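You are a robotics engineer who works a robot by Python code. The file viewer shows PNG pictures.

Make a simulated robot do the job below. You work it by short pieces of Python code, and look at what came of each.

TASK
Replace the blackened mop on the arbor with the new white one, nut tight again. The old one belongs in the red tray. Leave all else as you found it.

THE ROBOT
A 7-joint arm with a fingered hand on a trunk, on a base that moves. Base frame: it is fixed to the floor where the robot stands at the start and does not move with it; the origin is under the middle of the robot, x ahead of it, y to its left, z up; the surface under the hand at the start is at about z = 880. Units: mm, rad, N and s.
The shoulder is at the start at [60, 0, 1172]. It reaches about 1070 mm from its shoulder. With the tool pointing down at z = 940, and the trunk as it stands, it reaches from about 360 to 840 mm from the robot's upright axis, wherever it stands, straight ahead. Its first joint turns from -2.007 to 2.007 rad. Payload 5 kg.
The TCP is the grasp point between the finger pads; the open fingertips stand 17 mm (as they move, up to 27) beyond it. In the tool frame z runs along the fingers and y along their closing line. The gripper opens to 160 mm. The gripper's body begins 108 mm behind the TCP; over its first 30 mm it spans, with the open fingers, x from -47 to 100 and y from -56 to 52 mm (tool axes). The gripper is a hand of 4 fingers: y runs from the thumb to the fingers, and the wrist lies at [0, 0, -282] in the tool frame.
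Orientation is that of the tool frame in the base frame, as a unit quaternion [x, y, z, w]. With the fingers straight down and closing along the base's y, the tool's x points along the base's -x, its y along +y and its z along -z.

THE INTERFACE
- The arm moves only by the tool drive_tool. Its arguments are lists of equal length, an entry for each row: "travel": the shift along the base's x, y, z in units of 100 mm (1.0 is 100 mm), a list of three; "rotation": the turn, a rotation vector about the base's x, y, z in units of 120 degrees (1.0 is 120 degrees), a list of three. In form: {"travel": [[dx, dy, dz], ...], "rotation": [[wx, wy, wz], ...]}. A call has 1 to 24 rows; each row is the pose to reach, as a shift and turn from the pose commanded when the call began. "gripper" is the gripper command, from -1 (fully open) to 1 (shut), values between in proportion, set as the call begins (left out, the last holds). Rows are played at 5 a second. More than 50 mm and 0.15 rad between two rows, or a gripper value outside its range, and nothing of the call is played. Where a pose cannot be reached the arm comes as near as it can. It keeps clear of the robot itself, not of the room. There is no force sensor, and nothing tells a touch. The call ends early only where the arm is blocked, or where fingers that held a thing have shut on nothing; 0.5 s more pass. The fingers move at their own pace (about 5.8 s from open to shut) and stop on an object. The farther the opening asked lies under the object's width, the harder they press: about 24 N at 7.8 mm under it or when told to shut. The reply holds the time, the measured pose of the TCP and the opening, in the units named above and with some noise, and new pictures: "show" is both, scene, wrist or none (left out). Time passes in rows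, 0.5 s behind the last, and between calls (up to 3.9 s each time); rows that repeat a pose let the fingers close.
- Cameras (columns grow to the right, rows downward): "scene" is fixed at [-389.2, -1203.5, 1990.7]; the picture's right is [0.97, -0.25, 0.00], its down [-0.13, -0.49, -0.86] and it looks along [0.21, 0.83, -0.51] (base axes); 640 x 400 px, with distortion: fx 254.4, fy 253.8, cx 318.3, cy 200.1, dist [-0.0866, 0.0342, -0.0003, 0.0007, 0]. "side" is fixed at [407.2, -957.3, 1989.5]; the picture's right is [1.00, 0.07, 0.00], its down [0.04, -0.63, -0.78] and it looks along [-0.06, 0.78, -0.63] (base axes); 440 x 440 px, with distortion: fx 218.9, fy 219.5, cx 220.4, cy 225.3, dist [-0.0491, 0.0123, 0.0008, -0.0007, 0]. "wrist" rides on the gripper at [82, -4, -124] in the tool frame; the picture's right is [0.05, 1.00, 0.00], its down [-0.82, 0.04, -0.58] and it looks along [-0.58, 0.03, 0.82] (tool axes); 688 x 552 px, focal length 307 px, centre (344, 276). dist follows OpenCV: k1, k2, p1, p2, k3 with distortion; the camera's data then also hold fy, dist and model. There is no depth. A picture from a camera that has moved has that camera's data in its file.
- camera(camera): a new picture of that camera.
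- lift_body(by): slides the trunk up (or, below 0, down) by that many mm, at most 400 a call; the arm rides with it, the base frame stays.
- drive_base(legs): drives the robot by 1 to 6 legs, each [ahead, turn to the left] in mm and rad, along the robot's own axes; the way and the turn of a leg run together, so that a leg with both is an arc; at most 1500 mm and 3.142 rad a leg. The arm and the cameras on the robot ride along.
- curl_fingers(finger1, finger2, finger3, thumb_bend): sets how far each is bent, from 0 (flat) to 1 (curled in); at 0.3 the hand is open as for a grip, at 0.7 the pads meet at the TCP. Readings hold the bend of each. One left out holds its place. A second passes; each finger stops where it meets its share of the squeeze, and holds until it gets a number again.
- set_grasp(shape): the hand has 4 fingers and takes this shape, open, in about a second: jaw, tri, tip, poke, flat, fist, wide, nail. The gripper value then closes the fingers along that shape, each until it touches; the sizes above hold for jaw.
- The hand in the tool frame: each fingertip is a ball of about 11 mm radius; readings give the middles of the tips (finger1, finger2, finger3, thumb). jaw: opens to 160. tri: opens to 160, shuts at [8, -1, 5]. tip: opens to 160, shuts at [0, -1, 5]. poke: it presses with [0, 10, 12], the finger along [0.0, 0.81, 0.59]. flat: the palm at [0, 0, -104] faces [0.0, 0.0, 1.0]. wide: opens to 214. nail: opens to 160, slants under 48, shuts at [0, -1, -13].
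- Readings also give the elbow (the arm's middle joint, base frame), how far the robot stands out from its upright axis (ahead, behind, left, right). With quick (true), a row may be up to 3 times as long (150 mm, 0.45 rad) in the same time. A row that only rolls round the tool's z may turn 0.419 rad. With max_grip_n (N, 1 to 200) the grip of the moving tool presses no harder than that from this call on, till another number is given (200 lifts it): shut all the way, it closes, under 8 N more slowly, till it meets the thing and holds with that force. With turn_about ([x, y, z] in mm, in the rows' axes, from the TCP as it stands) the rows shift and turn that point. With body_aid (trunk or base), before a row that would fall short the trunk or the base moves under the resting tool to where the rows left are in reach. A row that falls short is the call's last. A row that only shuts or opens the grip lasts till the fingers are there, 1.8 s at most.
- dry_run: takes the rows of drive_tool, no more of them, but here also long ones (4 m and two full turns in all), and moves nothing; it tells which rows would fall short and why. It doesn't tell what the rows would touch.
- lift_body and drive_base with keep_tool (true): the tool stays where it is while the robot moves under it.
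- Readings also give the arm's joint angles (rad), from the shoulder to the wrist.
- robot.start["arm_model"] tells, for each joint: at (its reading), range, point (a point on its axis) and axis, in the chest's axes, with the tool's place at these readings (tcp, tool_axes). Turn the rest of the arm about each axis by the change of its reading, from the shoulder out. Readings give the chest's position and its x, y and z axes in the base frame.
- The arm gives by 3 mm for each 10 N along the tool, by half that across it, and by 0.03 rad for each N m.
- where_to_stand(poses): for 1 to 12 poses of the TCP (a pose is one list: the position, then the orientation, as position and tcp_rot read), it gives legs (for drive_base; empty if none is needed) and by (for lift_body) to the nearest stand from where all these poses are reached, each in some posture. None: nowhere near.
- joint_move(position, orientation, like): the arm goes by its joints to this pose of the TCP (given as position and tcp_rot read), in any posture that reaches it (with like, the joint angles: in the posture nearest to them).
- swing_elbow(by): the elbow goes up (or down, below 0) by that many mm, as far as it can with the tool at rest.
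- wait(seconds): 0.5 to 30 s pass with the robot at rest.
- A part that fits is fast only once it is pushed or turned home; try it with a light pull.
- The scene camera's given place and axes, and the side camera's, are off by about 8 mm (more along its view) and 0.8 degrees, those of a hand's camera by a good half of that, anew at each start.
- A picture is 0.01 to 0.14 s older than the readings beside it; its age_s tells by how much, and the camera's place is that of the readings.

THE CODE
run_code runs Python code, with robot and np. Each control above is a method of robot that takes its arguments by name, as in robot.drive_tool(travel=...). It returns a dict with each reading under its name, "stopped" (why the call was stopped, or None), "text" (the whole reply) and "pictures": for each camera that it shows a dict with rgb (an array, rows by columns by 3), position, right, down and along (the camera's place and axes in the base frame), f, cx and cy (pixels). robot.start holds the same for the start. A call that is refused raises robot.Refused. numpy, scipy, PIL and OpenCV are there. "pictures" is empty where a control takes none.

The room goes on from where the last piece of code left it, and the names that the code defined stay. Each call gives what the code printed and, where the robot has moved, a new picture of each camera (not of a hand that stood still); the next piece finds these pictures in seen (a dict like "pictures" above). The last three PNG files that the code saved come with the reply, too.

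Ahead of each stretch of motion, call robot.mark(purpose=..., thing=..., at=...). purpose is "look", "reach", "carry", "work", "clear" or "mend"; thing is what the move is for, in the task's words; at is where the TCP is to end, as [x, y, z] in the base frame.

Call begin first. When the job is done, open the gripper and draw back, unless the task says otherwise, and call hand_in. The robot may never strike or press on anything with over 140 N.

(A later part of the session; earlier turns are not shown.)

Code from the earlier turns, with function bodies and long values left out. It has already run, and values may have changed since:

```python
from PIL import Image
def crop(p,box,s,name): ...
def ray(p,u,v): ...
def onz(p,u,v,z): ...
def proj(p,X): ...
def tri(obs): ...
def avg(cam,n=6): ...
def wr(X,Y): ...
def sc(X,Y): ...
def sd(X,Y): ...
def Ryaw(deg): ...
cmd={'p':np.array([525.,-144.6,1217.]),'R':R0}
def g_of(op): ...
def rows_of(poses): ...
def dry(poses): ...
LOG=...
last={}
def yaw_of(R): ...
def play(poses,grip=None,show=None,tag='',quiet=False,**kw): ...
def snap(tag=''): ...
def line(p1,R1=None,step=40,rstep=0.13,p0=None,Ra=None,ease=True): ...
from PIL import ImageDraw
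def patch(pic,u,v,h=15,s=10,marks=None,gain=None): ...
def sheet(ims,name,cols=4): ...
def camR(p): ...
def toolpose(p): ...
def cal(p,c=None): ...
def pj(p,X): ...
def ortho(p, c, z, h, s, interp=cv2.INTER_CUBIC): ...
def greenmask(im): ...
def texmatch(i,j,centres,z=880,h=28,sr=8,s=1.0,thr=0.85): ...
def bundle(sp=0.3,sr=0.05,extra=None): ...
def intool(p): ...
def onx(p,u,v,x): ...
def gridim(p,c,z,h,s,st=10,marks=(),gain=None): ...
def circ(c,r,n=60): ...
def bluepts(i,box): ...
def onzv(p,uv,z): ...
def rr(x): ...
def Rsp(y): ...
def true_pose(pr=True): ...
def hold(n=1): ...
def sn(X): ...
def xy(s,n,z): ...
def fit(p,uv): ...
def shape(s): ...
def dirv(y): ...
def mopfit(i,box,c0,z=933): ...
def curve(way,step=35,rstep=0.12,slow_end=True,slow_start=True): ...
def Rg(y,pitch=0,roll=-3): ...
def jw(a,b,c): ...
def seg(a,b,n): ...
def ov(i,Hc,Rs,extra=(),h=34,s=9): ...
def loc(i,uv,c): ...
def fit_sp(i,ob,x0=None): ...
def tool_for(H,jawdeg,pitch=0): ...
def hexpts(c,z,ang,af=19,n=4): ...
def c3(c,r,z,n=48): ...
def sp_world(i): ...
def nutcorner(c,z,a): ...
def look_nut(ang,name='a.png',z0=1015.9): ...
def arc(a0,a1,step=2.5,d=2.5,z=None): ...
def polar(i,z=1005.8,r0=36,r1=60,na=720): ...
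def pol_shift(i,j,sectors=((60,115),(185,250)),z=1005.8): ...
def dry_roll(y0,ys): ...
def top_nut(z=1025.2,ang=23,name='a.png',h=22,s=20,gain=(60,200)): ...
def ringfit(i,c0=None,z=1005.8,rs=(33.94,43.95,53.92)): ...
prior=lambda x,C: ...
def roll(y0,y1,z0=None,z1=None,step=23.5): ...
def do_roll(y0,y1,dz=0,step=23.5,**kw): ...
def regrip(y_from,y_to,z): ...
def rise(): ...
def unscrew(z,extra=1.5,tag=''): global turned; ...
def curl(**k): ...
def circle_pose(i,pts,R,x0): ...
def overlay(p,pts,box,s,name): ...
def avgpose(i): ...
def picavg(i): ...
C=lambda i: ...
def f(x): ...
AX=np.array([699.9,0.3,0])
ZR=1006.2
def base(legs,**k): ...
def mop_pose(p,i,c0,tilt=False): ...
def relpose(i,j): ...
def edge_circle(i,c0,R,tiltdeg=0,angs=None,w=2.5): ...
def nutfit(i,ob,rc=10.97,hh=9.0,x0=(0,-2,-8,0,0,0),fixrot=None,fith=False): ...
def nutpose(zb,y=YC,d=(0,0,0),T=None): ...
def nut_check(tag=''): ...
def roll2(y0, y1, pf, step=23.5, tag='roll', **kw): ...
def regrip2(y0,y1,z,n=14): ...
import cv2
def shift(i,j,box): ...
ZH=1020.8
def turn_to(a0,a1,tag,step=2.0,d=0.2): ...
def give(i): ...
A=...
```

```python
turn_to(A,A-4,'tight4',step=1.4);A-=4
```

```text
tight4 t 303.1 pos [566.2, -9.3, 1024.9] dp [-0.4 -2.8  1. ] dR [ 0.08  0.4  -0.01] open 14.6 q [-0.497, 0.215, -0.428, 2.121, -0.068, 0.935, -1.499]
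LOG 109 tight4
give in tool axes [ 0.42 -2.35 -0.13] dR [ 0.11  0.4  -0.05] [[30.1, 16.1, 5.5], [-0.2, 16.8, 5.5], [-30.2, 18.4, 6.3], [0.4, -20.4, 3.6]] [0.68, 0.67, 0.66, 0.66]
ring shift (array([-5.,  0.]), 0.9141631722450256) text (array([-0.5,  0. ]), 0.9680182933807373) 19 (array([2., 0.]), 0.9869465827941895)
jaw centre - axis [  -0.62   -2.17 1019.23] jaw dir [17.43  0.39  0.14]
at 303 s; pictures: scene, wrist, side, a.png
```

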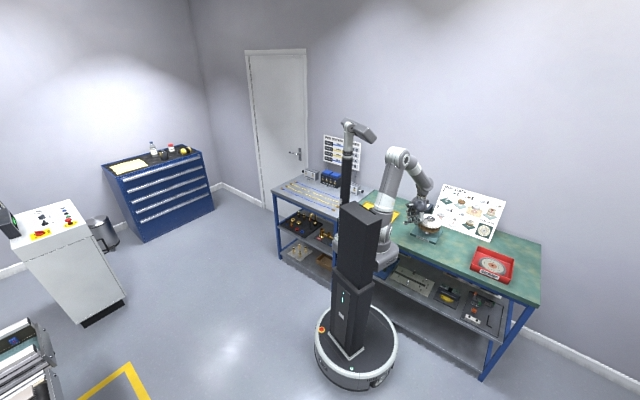

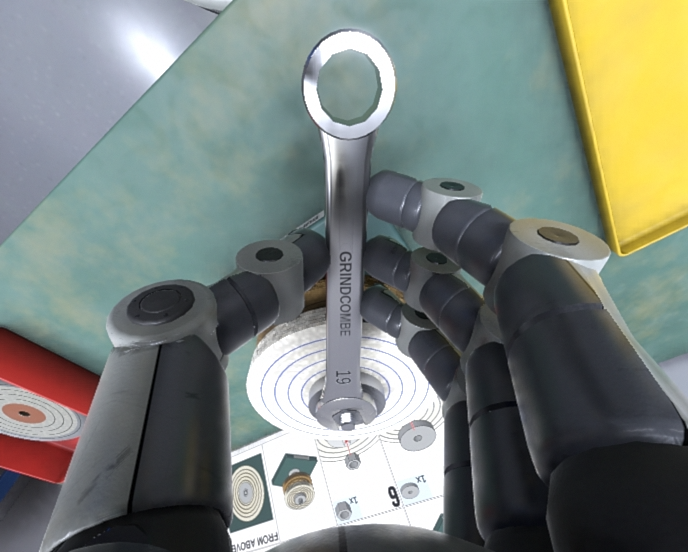

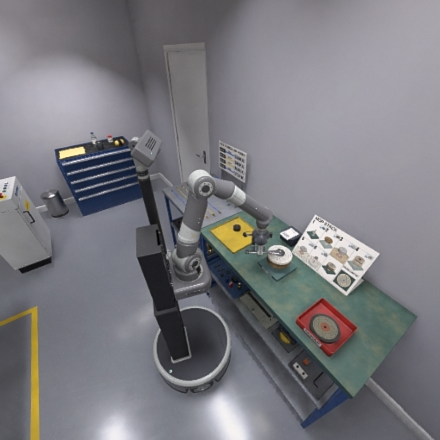

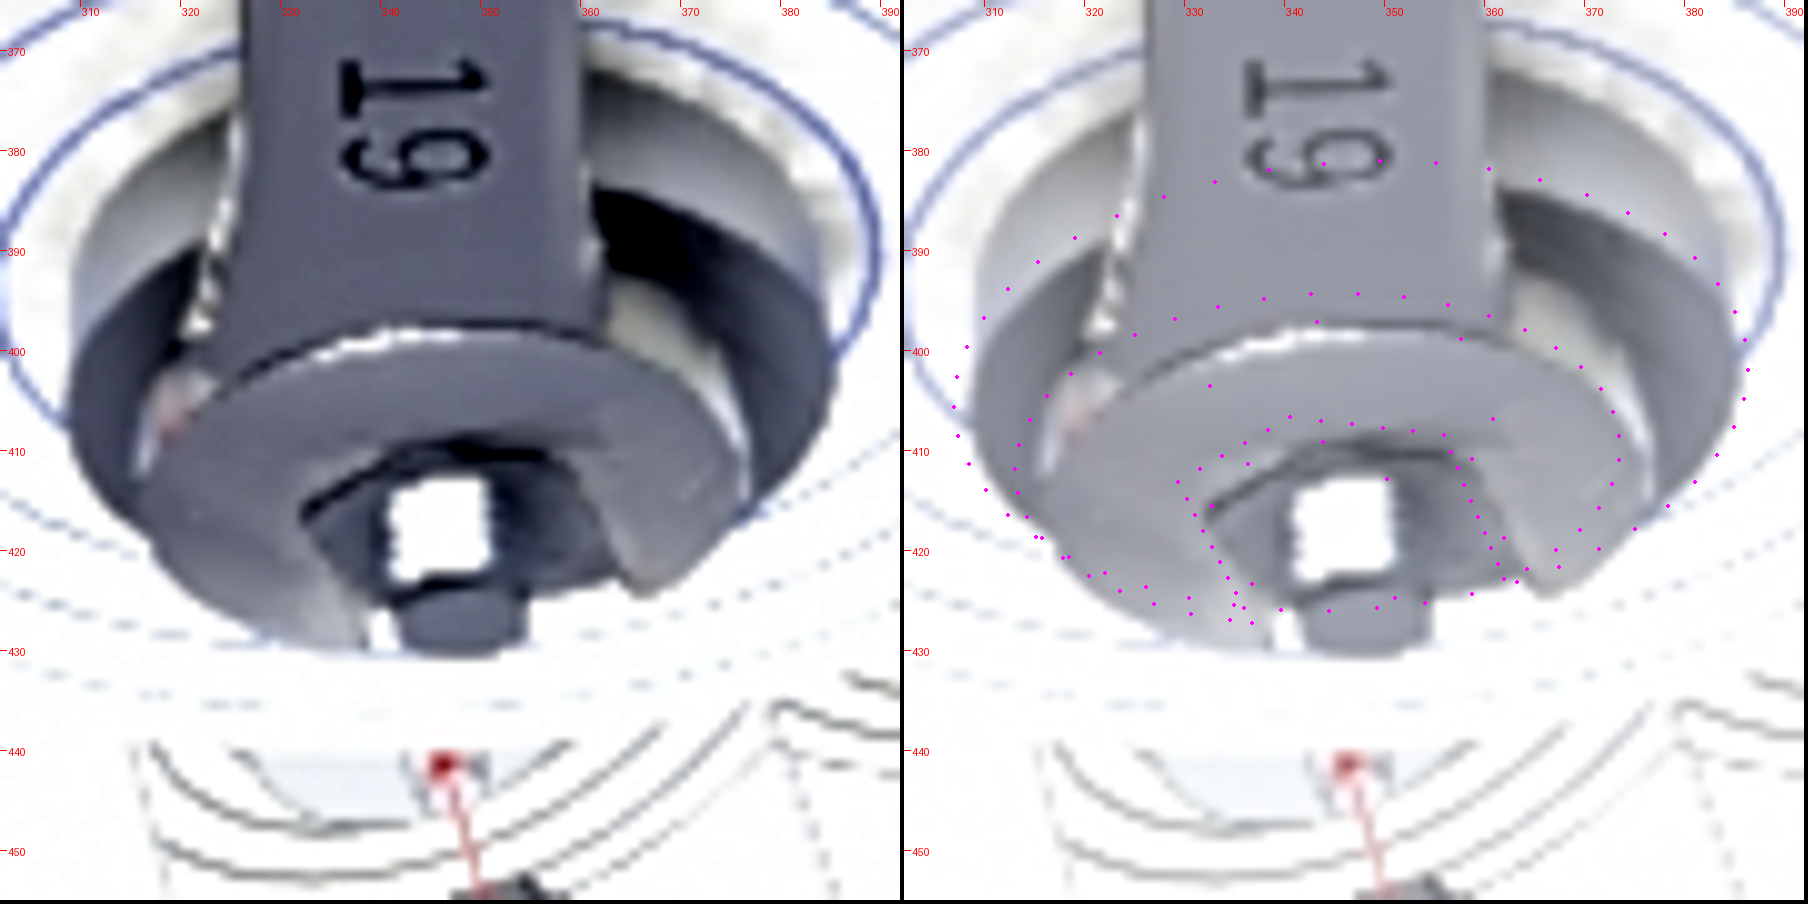

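```python
for i in (27,28,29,30,31,32): print(i,shift(26,i,(304,28,404,132)),shift(26,i,(332,366,354,390)))
for i in range(103,110): print(i,shift(104,i,(304,28,404,132)),shift(104,i,(332,366,354,390)))
sheet([gridim(C(i),AX,ZR,85,3.7,st=50,gain=(150,255)) for i in (105,107,109)]+[patch(C(i),344,380,h=105,s=3,marks=[]) for i in (105,107,109)],'a.png',3)
```

```text
27 (array([0.  , 0.12]), 0.7766674757003784) (array([12.5, -1.5]), 0.651231050491333)
28 (array([ 0.12, -0.12]), 0.7879038453102112) (array([12.25, -1.75]), 0.5894777774810791)
29 (array([ 0.25, -2.  ]), 0.723248302936554) (array([-7.25, -6.75]), 0.6162625551223755)
30 (array([-0.25, -0.25]), 0.36329329013824463) (array([14. ,  9.5]), 0.5600358843803406)
31 (array([-0.38,  0.38]), 0.6563251614570618) (array([11.75,  4.75]), 0.641203761100769)
32 (array([2.88, 0.  ]), 0.9209033846855164) (array([-2.62,  0.5 ]), 0.9702838063240051)
103 (array([0.38, 0.38]), 0.8614873886108398) (array([-0.25,  0.12]), 0.9781887531280518)
104 (array([0., 0.]), 0.9999770522117615) (array([0., 0.]), 0.9999754428863525)
105 (array([ 0.75, -0.88]), 0.9285932183265686) (array([-0.62,  0.25]), 0.9450932741165161)
106 (array([-1.62, -0.62]), 0.9431869983673096) (array([ 0.25, -0.5 ]), 0.9367148280143738)
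107 (array([-1.38, -1.12]), 0.937494158744812) (array([0., 0.]), 0.9934408068656921)
108 (array([-3.38, -1.12]), 0.8961946368217468) (array([1.  , 0.38]), 0.9506666660308838)
109 (array([-4.25, -0.88]), 0.8692900538444519) (array([1.38, 0.25]), 0.9349881410598755)
at 303 s; pictures: a.png
```

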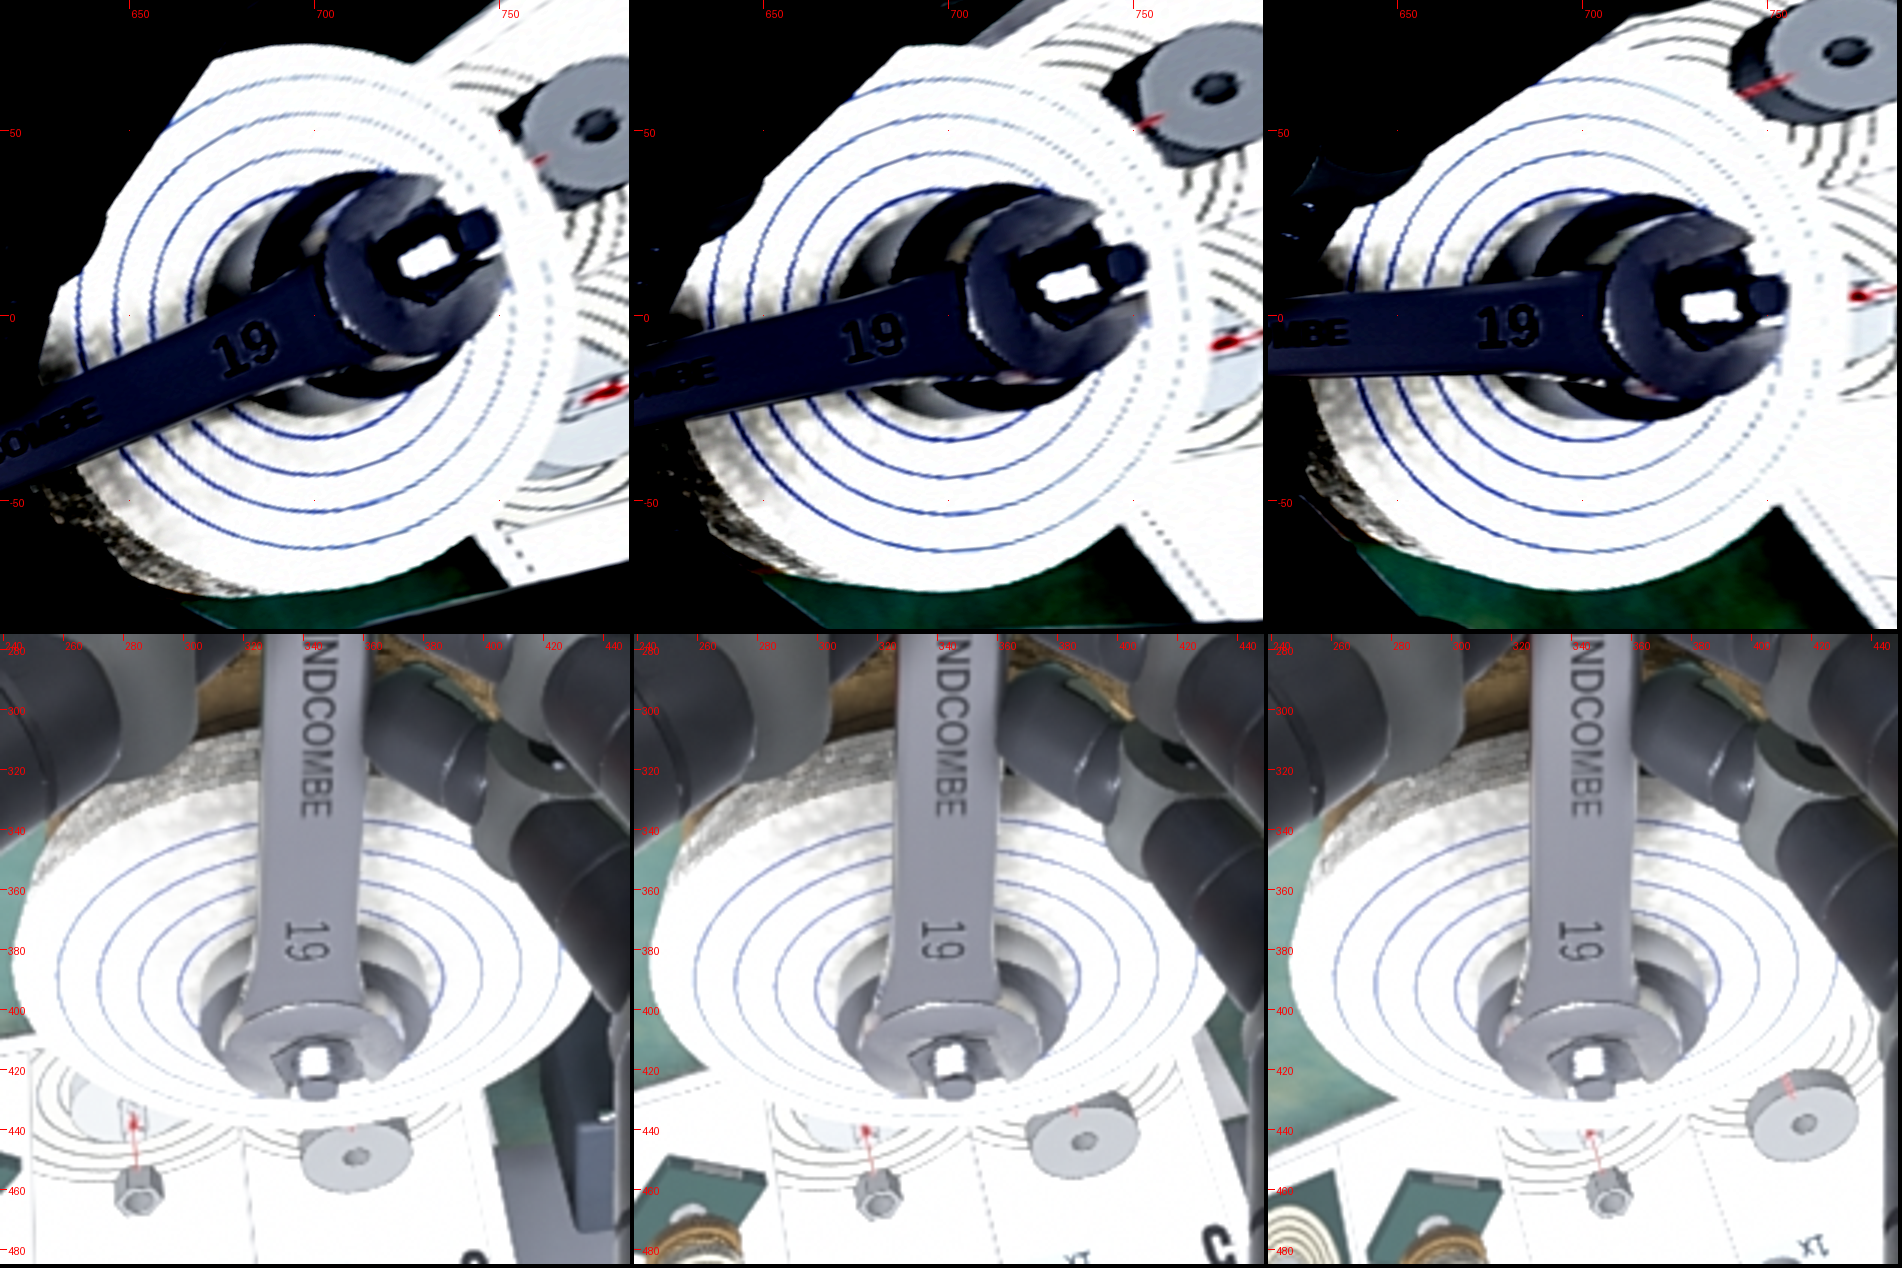

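```python
for k in range(3):
    turn_to(A,A-5,'tight%d'%(k+5),step=1.7);A-=5
    g,w=give(len(LOG)-1)
    if last['stopped'] or g[1]<-3.8 or w[2]>0.7 or last['fingertips'][3][1]<-21.5 or abs(shift(105,len(LOG)-1,(304,28,404,132))[0][0])>8: break
print(A)
```

```text
tight5 t 304.2 pos [564.8, 2.9, 1024.7] dp [-1.7 -2.2  0.8] dR [0.13 0.17 0.06] open 14.6 q [-0.525, 0.225, -0.431, 2.11, -0.068, 0.932, -1.386]
LOG 110 tight5
give in tool axes [ 1.55 -2.41 -0.3 ] dR [0.13 0.18 0.11] [[30.4, 15.4, 6.3], [-0.2, 16.8, 5.5], [-30.2, 18.4, 6.3], [0.4, -20.4, 3.6]] [0.68, 0.67, 0.66, 0.66]
ring shift (array([-5.75, -0.38]), 0.8019109964370728) text (array([-1.  , -0.25]), 0.9571149945259094) 19 (array([ 1.75, -0.5 ]), 0.9547896385192871)
jaw centre - axis [  -1.99   -2.07 1020.19] jaw dir [12.65  0.19  0.12]
tight6 t 305.1 pos [565.9, 13.4, 1024.7] dp [-1.5 -3.3  0.8] dR [0.19 0.27 0.12] open 14.6 q [-0.55, 0.239, -0.435, 2.093, -0.065, 0.934, -1.281]
LOG 111 tight6
give in tool axes [ 1.38 -3.41 -0.48] dR [0.14 0.3  0.09] [[30.4, 15.4, 6.3], [-0.2, 16.8, 5.5], [-30.2, 18.4, 6.3], [0.4, -20.4, 3.6]] [0.68, 0.67, 0.67, 0.66]
ring shift (array([-7.,  0.]), 0.8016834259033203) text (array([-1.25, -0.12]), 0.9483751654624939) 19 (array([ 1.88, -0.12]), 0.9670189023017883)
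jaw centre - axis [  -2.54   -2.83 1020.12] jaw dir [7.58 0.34 0.07]
tight7 t 306.2 pos [567.0, 26.5, 1023.7] dp [-2.3 -1.7 -0.2] dR [0.04 0.4  0.17] open 14.7 q [-0.572, 0.26, -0.44, 2.068, -0.063, 0.946, -1.18]
LOG 112 tight7
give in tool axes [ 1.1  -2.76  0.31] dR [-0.03  0.41  0.17] [[30.4, 15.4, 6.3], [-0.5, 15.9, 5.8], [-30.9, 16.8, 5.8], [0.4, -20.4, 3.6]] [0.68, 0.67, 0.67, 0.66]
ring shift (array([-7.62, -0.38]), 0.8469577431678772) text (array([-1.75, -0.12]), 0.9253016710281372) 19 (array([1.5 , 0.38]), 0.9500958323478699)
jaw centre - axis [  -1.28   -2.69 1019.48] jaw dir [ 2.67  0.39 -0.17]
2.5
at 306 s; pictures: scene, wrist, side, a.png
```

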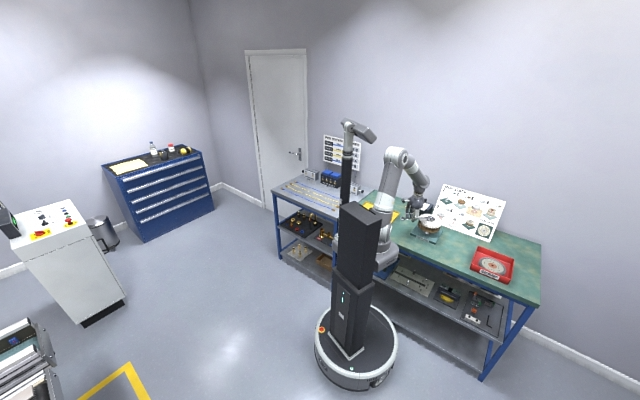

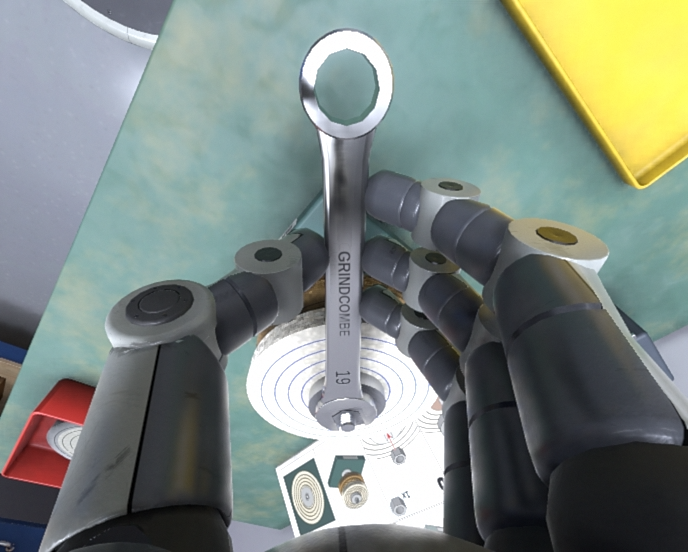

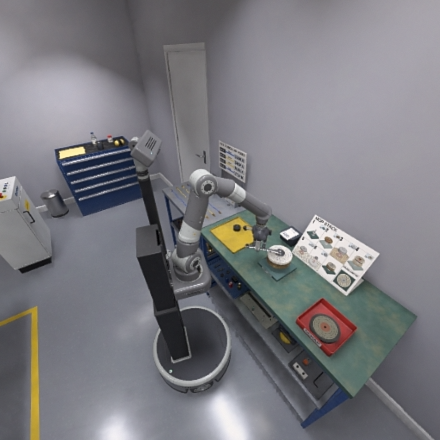

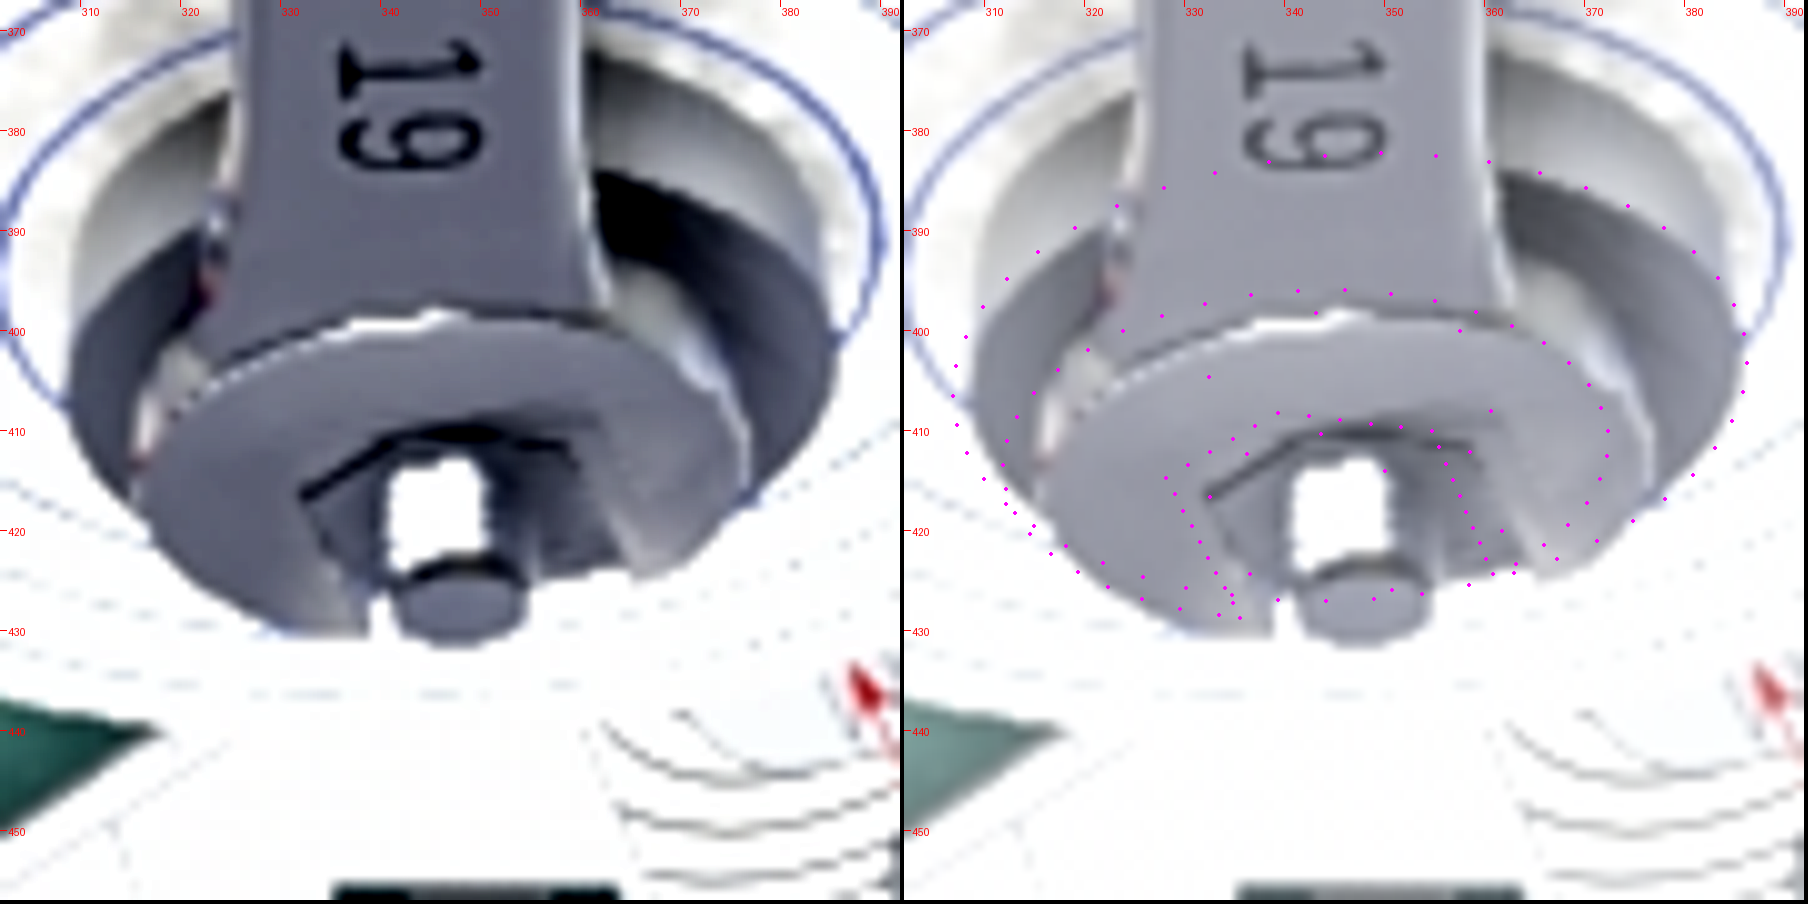

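```python
def unwrap(i,a0=130,a1=270):
    p=C(i);a=np.radians(np.arange(a0,a1,.08));rows=[]
    prof=[(r,ZR) for r in np.arange(50,74,.35)]+[(74,z) for z in np.arange(ZR,ZR-26,-.2)]
    X=np.array([np.c_[AX[0]+r*np.cos(a),AX[1]+r*np.sin(a),np.full(len(a),z)] for r,z in prof])
    uv=pj(p,X.reshape(-1,3)).reshape(X.shape[0],X.shape[1],2).astype(np.float32)-.5
    im=Image.fromarray(cv2.remap(p['rgb'],uv[...,0],uv[...,1],cv2.INTER_CUBIC));d=ImageDraw.Draw(im)
    for k in range(a0,a1,10): d.line([((k-a0)/.08,0),((k-a0)/.08,8)],fill='red');d.text(((k-a0)/.08+2,8),str(k),fill='red')
    return im
sheet([unwrap(i) for i in range(105,113)],'a.png',1)
```

```text
at 306 s; pictures: a.png
```

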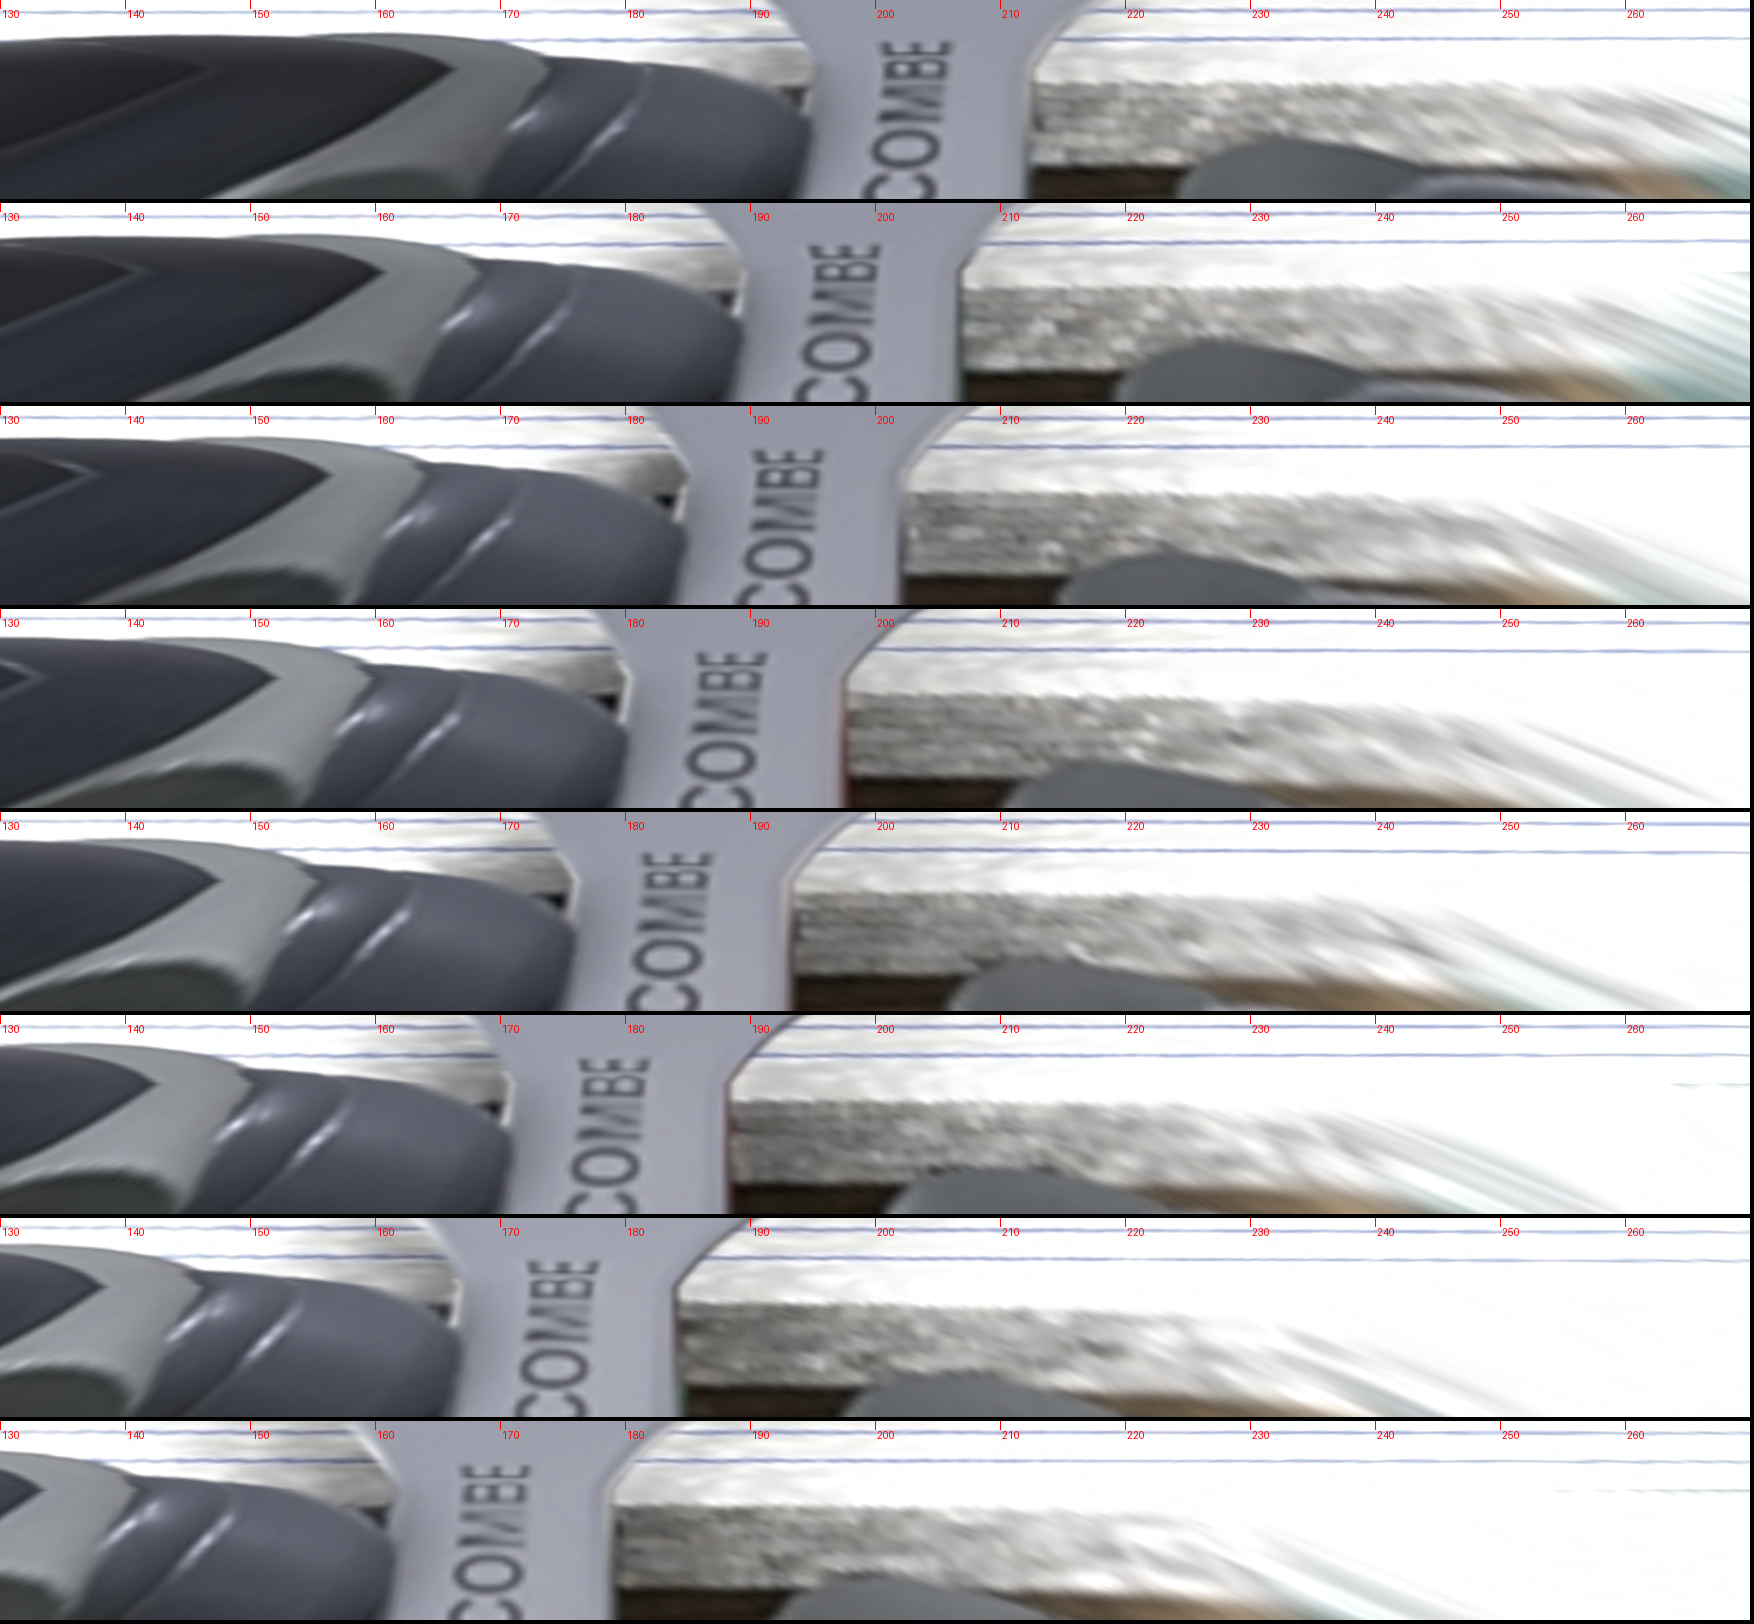

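```python
def unwrap2(i,a0=130,a1=270,z0=990,z1=940,g=2.2):
    p=C(i);a=np.radians(np.arange(a0,a1,.08))
    prof=[(74,z) for z in np.arange(z0,z1,-.25)]
    X=np.array([np.c_[AX[0]+r*np.cos(a),AX[1]+r*np.sin(a),np.full(len(a),z)] for r,z in prof])
    uv=pj(p,X.reshape(-1,3)).reshape(X.shape[0],X.shape[1],2).astype(np.float32)-.5
    im=Image.fromarray(np.clip(cv2.remap(p['rgb'],uv[...,0],uv[...,1],cv2.INTER_CUBIC)*g,0,255).astype(np.uint8));d=ImageDraw.Draw(im)
    for k in range(a0,a1,10): d.line([((k-a0)/.08,0),((k-a0)/.08,8)],fill='red');d.text(((k-a0)/.08+2,8),str(k),fill='red')
    return im
sheet([unwrap2(i) for i in (100,103,104,105,107,109,111,112)],'a.png',1)
```

```text
at 306 s; pictures: a.png
```

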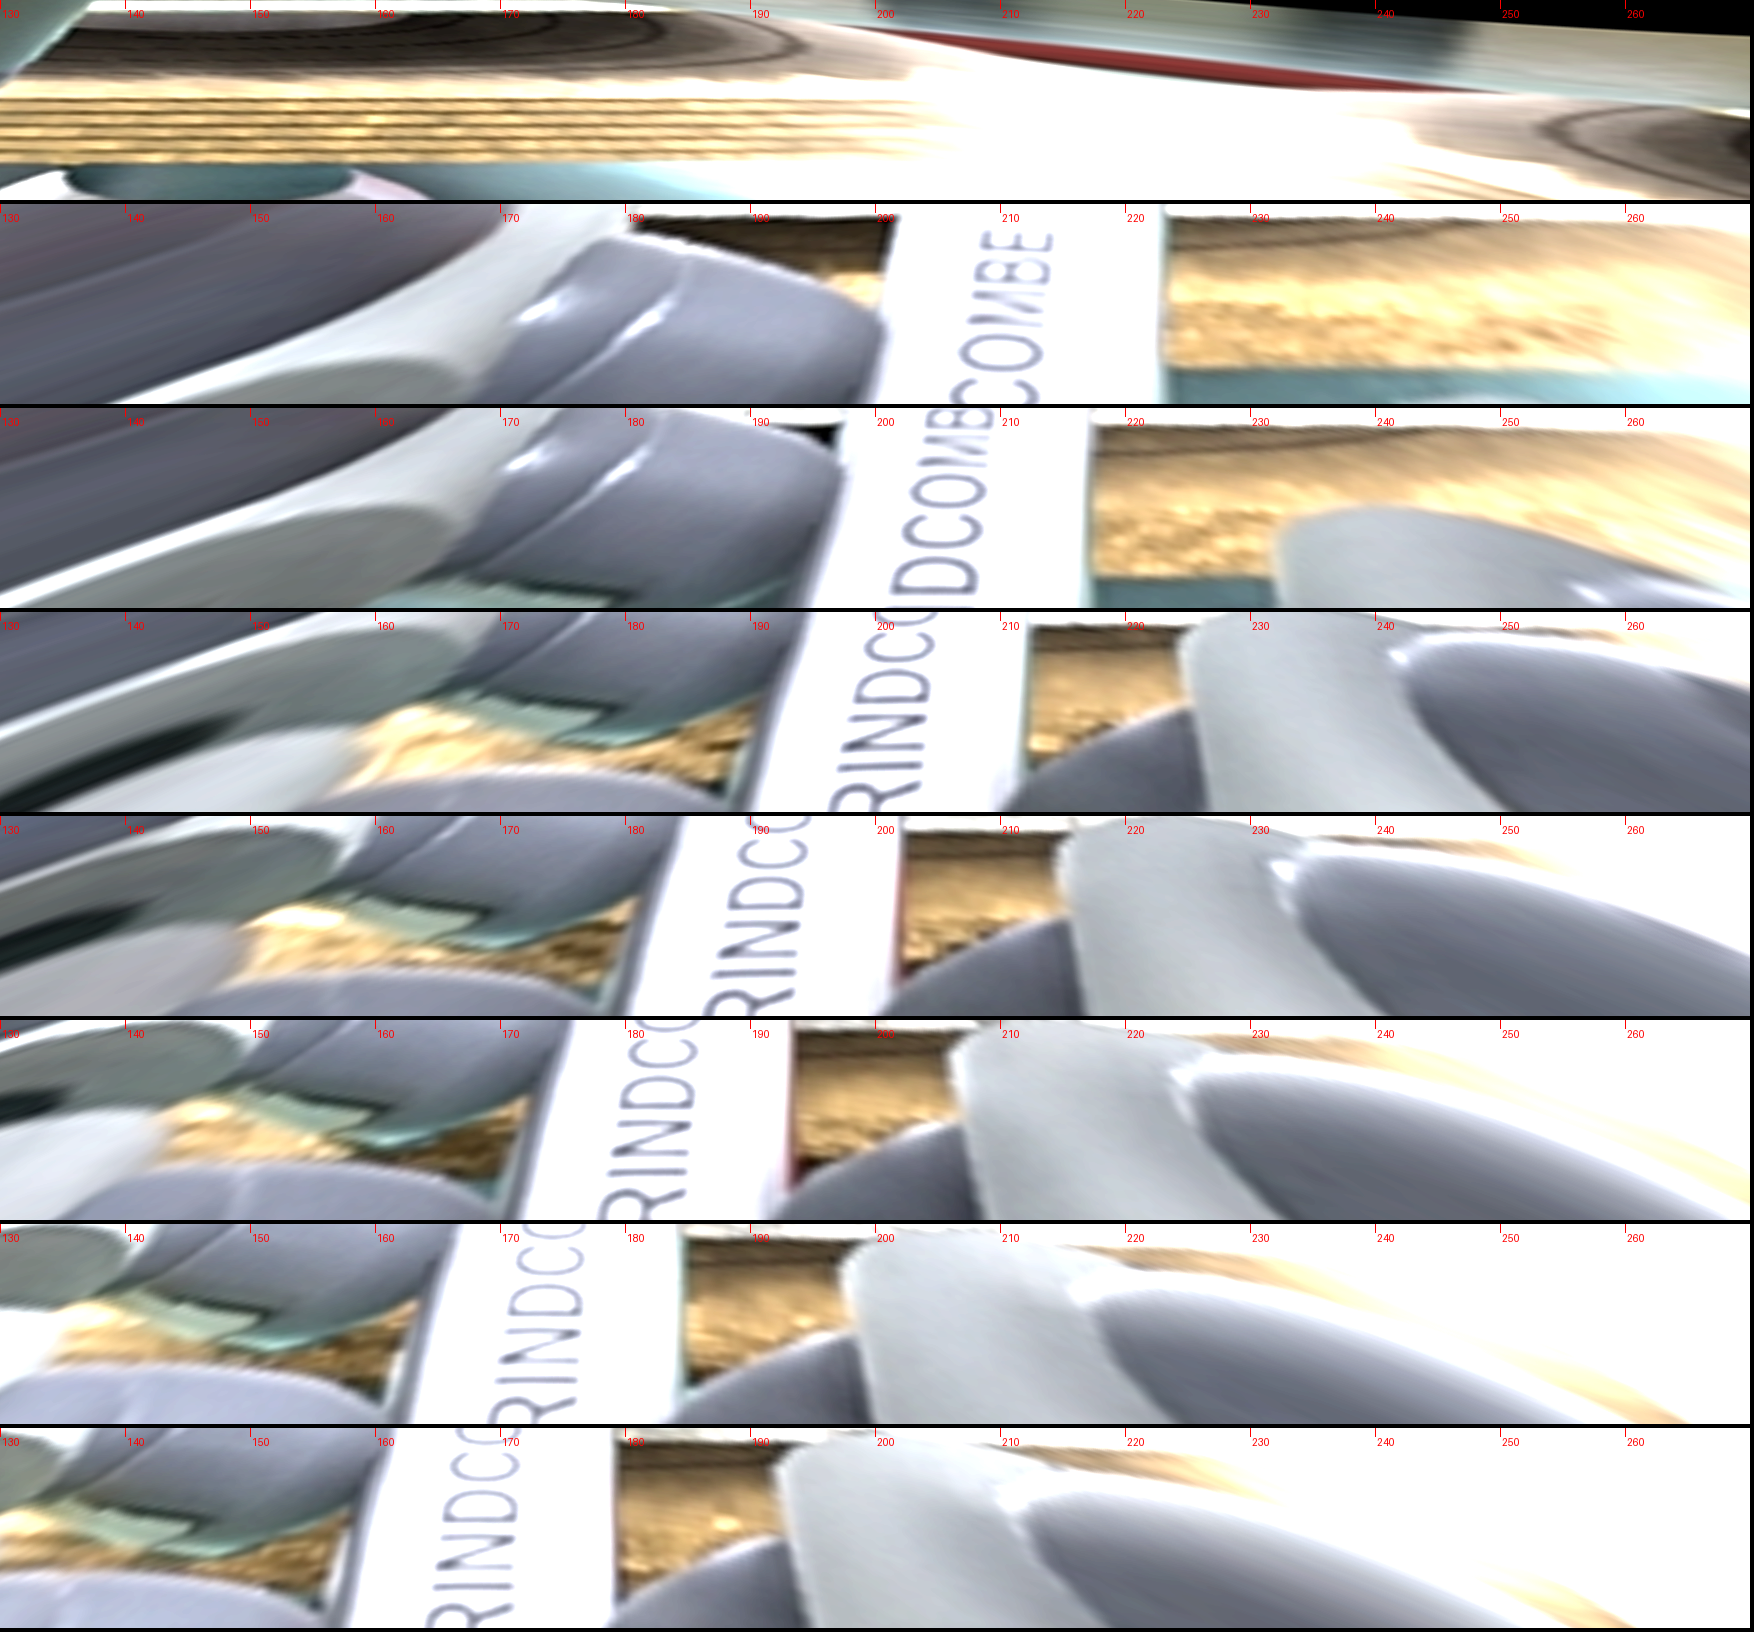

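```python
def br(im,g): return Image.fromarray(np.clip((np.asarray(im,float)-20)*g,0,255).astype(np.uint8))
sheet([br(unwrap(i,100,240),2.4) for i in (27,28,29,30,31)],'a.png',1)
sheet([patch(LOG[i]['pic'],354,85,h=60,s=5,marks=[]) for i in (29,30,31)],'b.png',3)
```

```text
at 306 s; pictures: a.png, b.png
```

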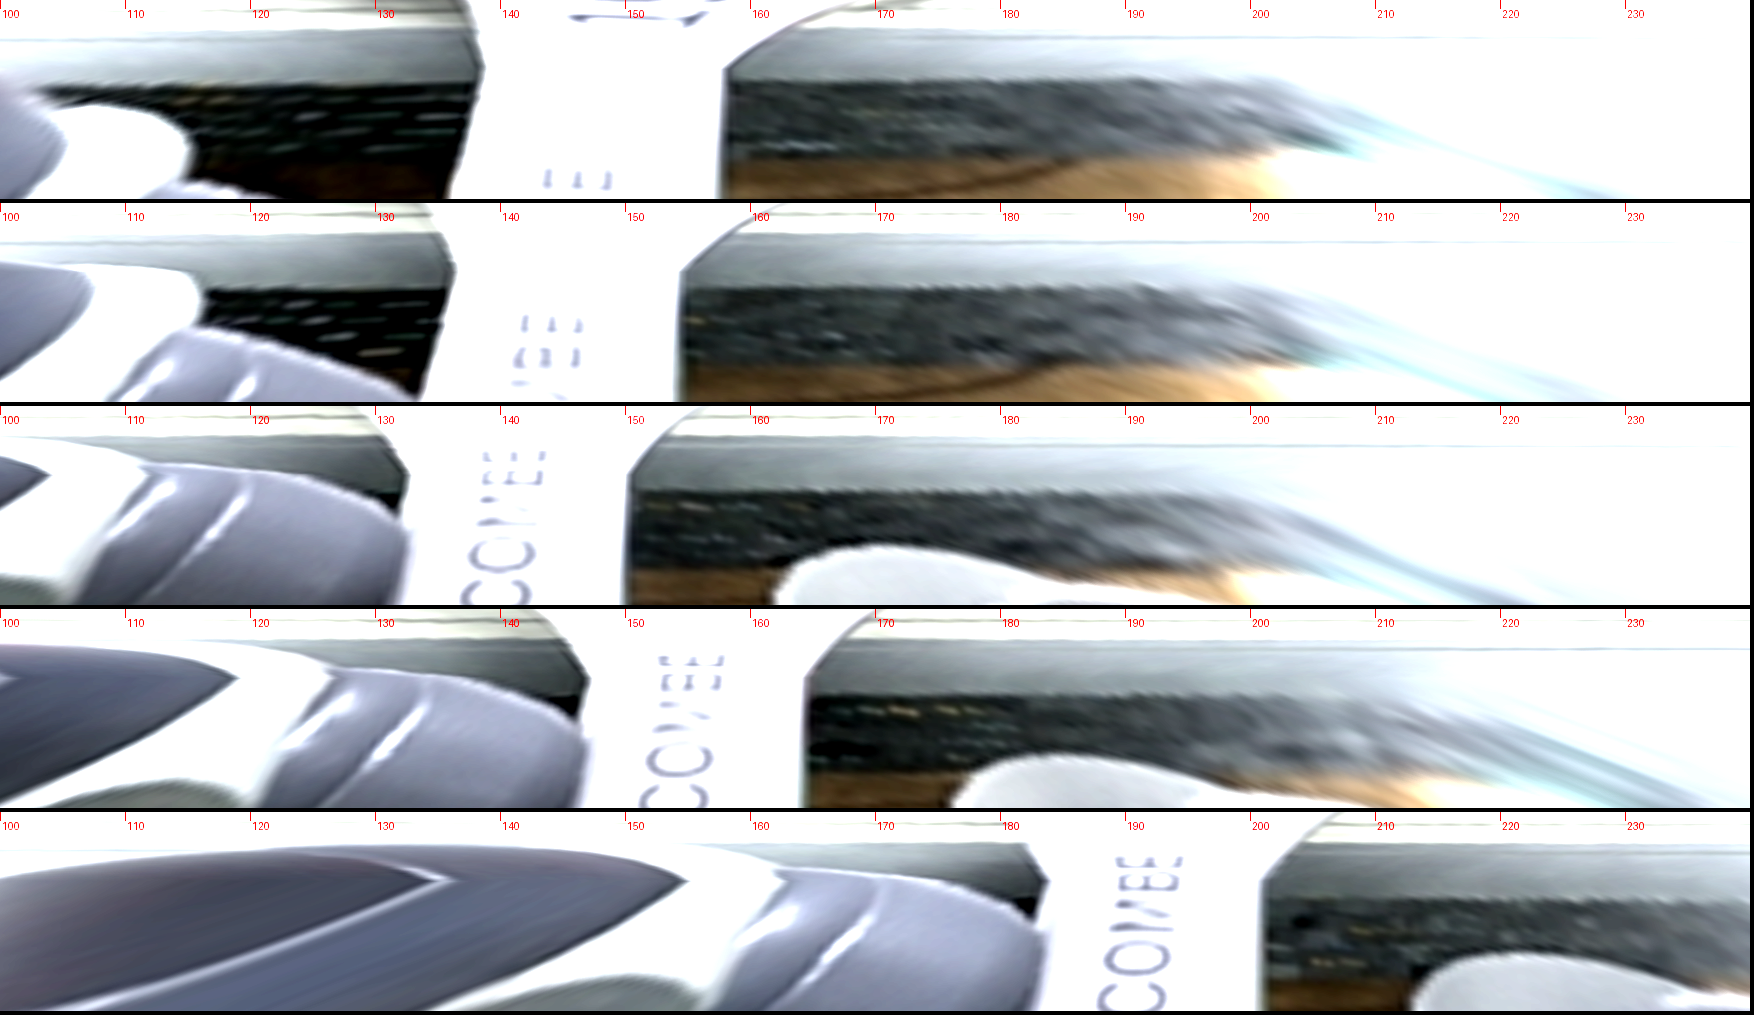

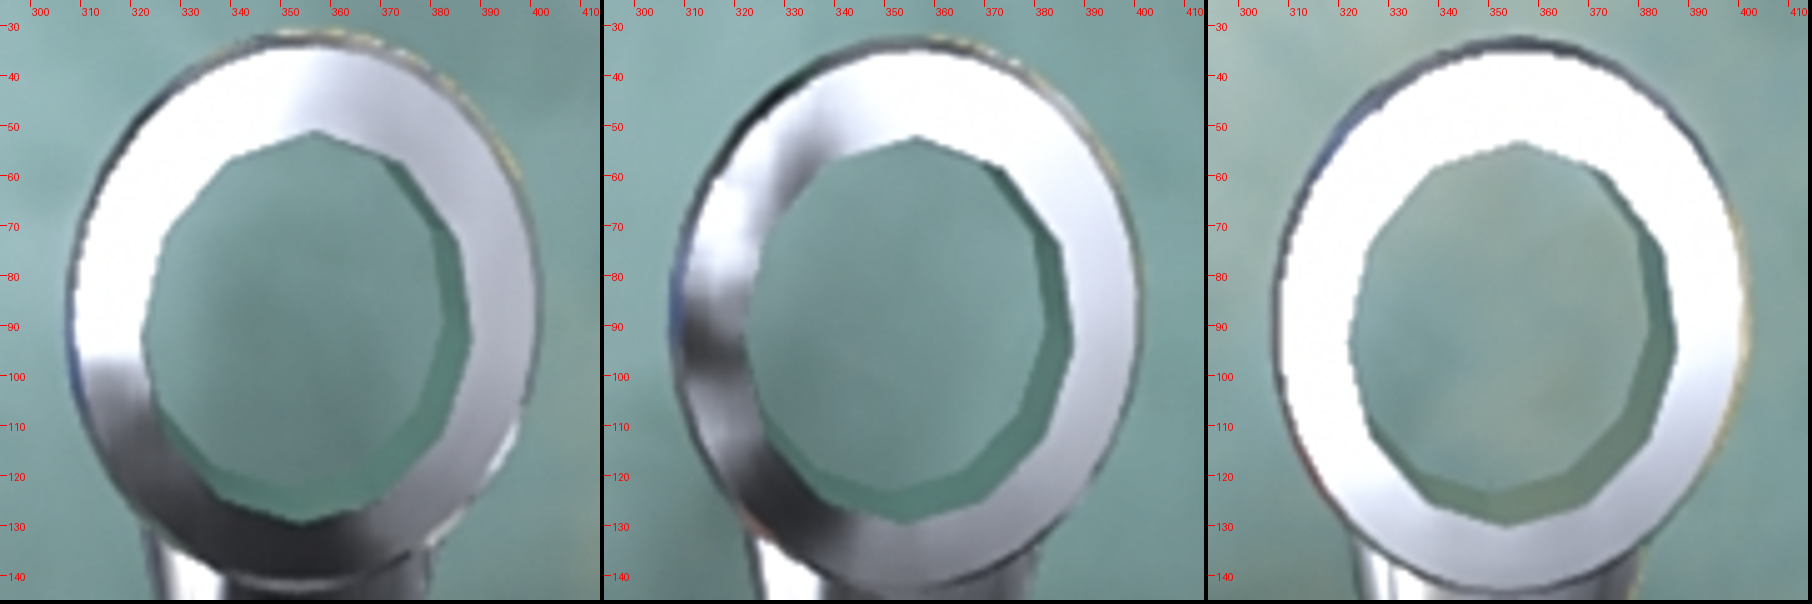

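```python
def unw3(i,a0=0,a1=360,da=.2,prof=None):
    p=C(i);a=np.radians(np.arange(a0,a1,da))
    X=np.array([np.c_[AX[0]+r*np.cos(a),AX[1]+r*np.sin(a),np.full(len(a),z)] for r,z in prof])
    uv=pj(p,X.reshape(-1,3)).reshape(X.shape[0],X.shape[1],2).astype(np.float32)-.5
    return cv2.remap(p['rgb'].astype(np.float32),uv[...,0],uv[...,1],cv2.INTER_CUBIC)
ims=[]
prof=[(74,z) for z in np.arange(ZR+1,ZR-18,-.1)]
for i in (27,28,29,30,31):
    a=unw3(i,140,240,.055,prof);g=np.log(np.clip(a,5,255));h=g-cv2.GaussianBlur(g,(0,0),sigmaX=70,sigmaY=12)
    im=Image.fromarray(np.clip(128+h*520,0,255).astype(np.uint8));d=ImageDraw.Draw(im)
    for k in range(140,240,5): d.line([((k-140)/.055,0),((k-140)/.055,8)],fill='red');d.text(((k-140)/.055+2,8),str(k),fill='red')
    ims.append(im)
sheet(ims,'a.png',1)
```

```text
at 306 s; pictures: a.png
```

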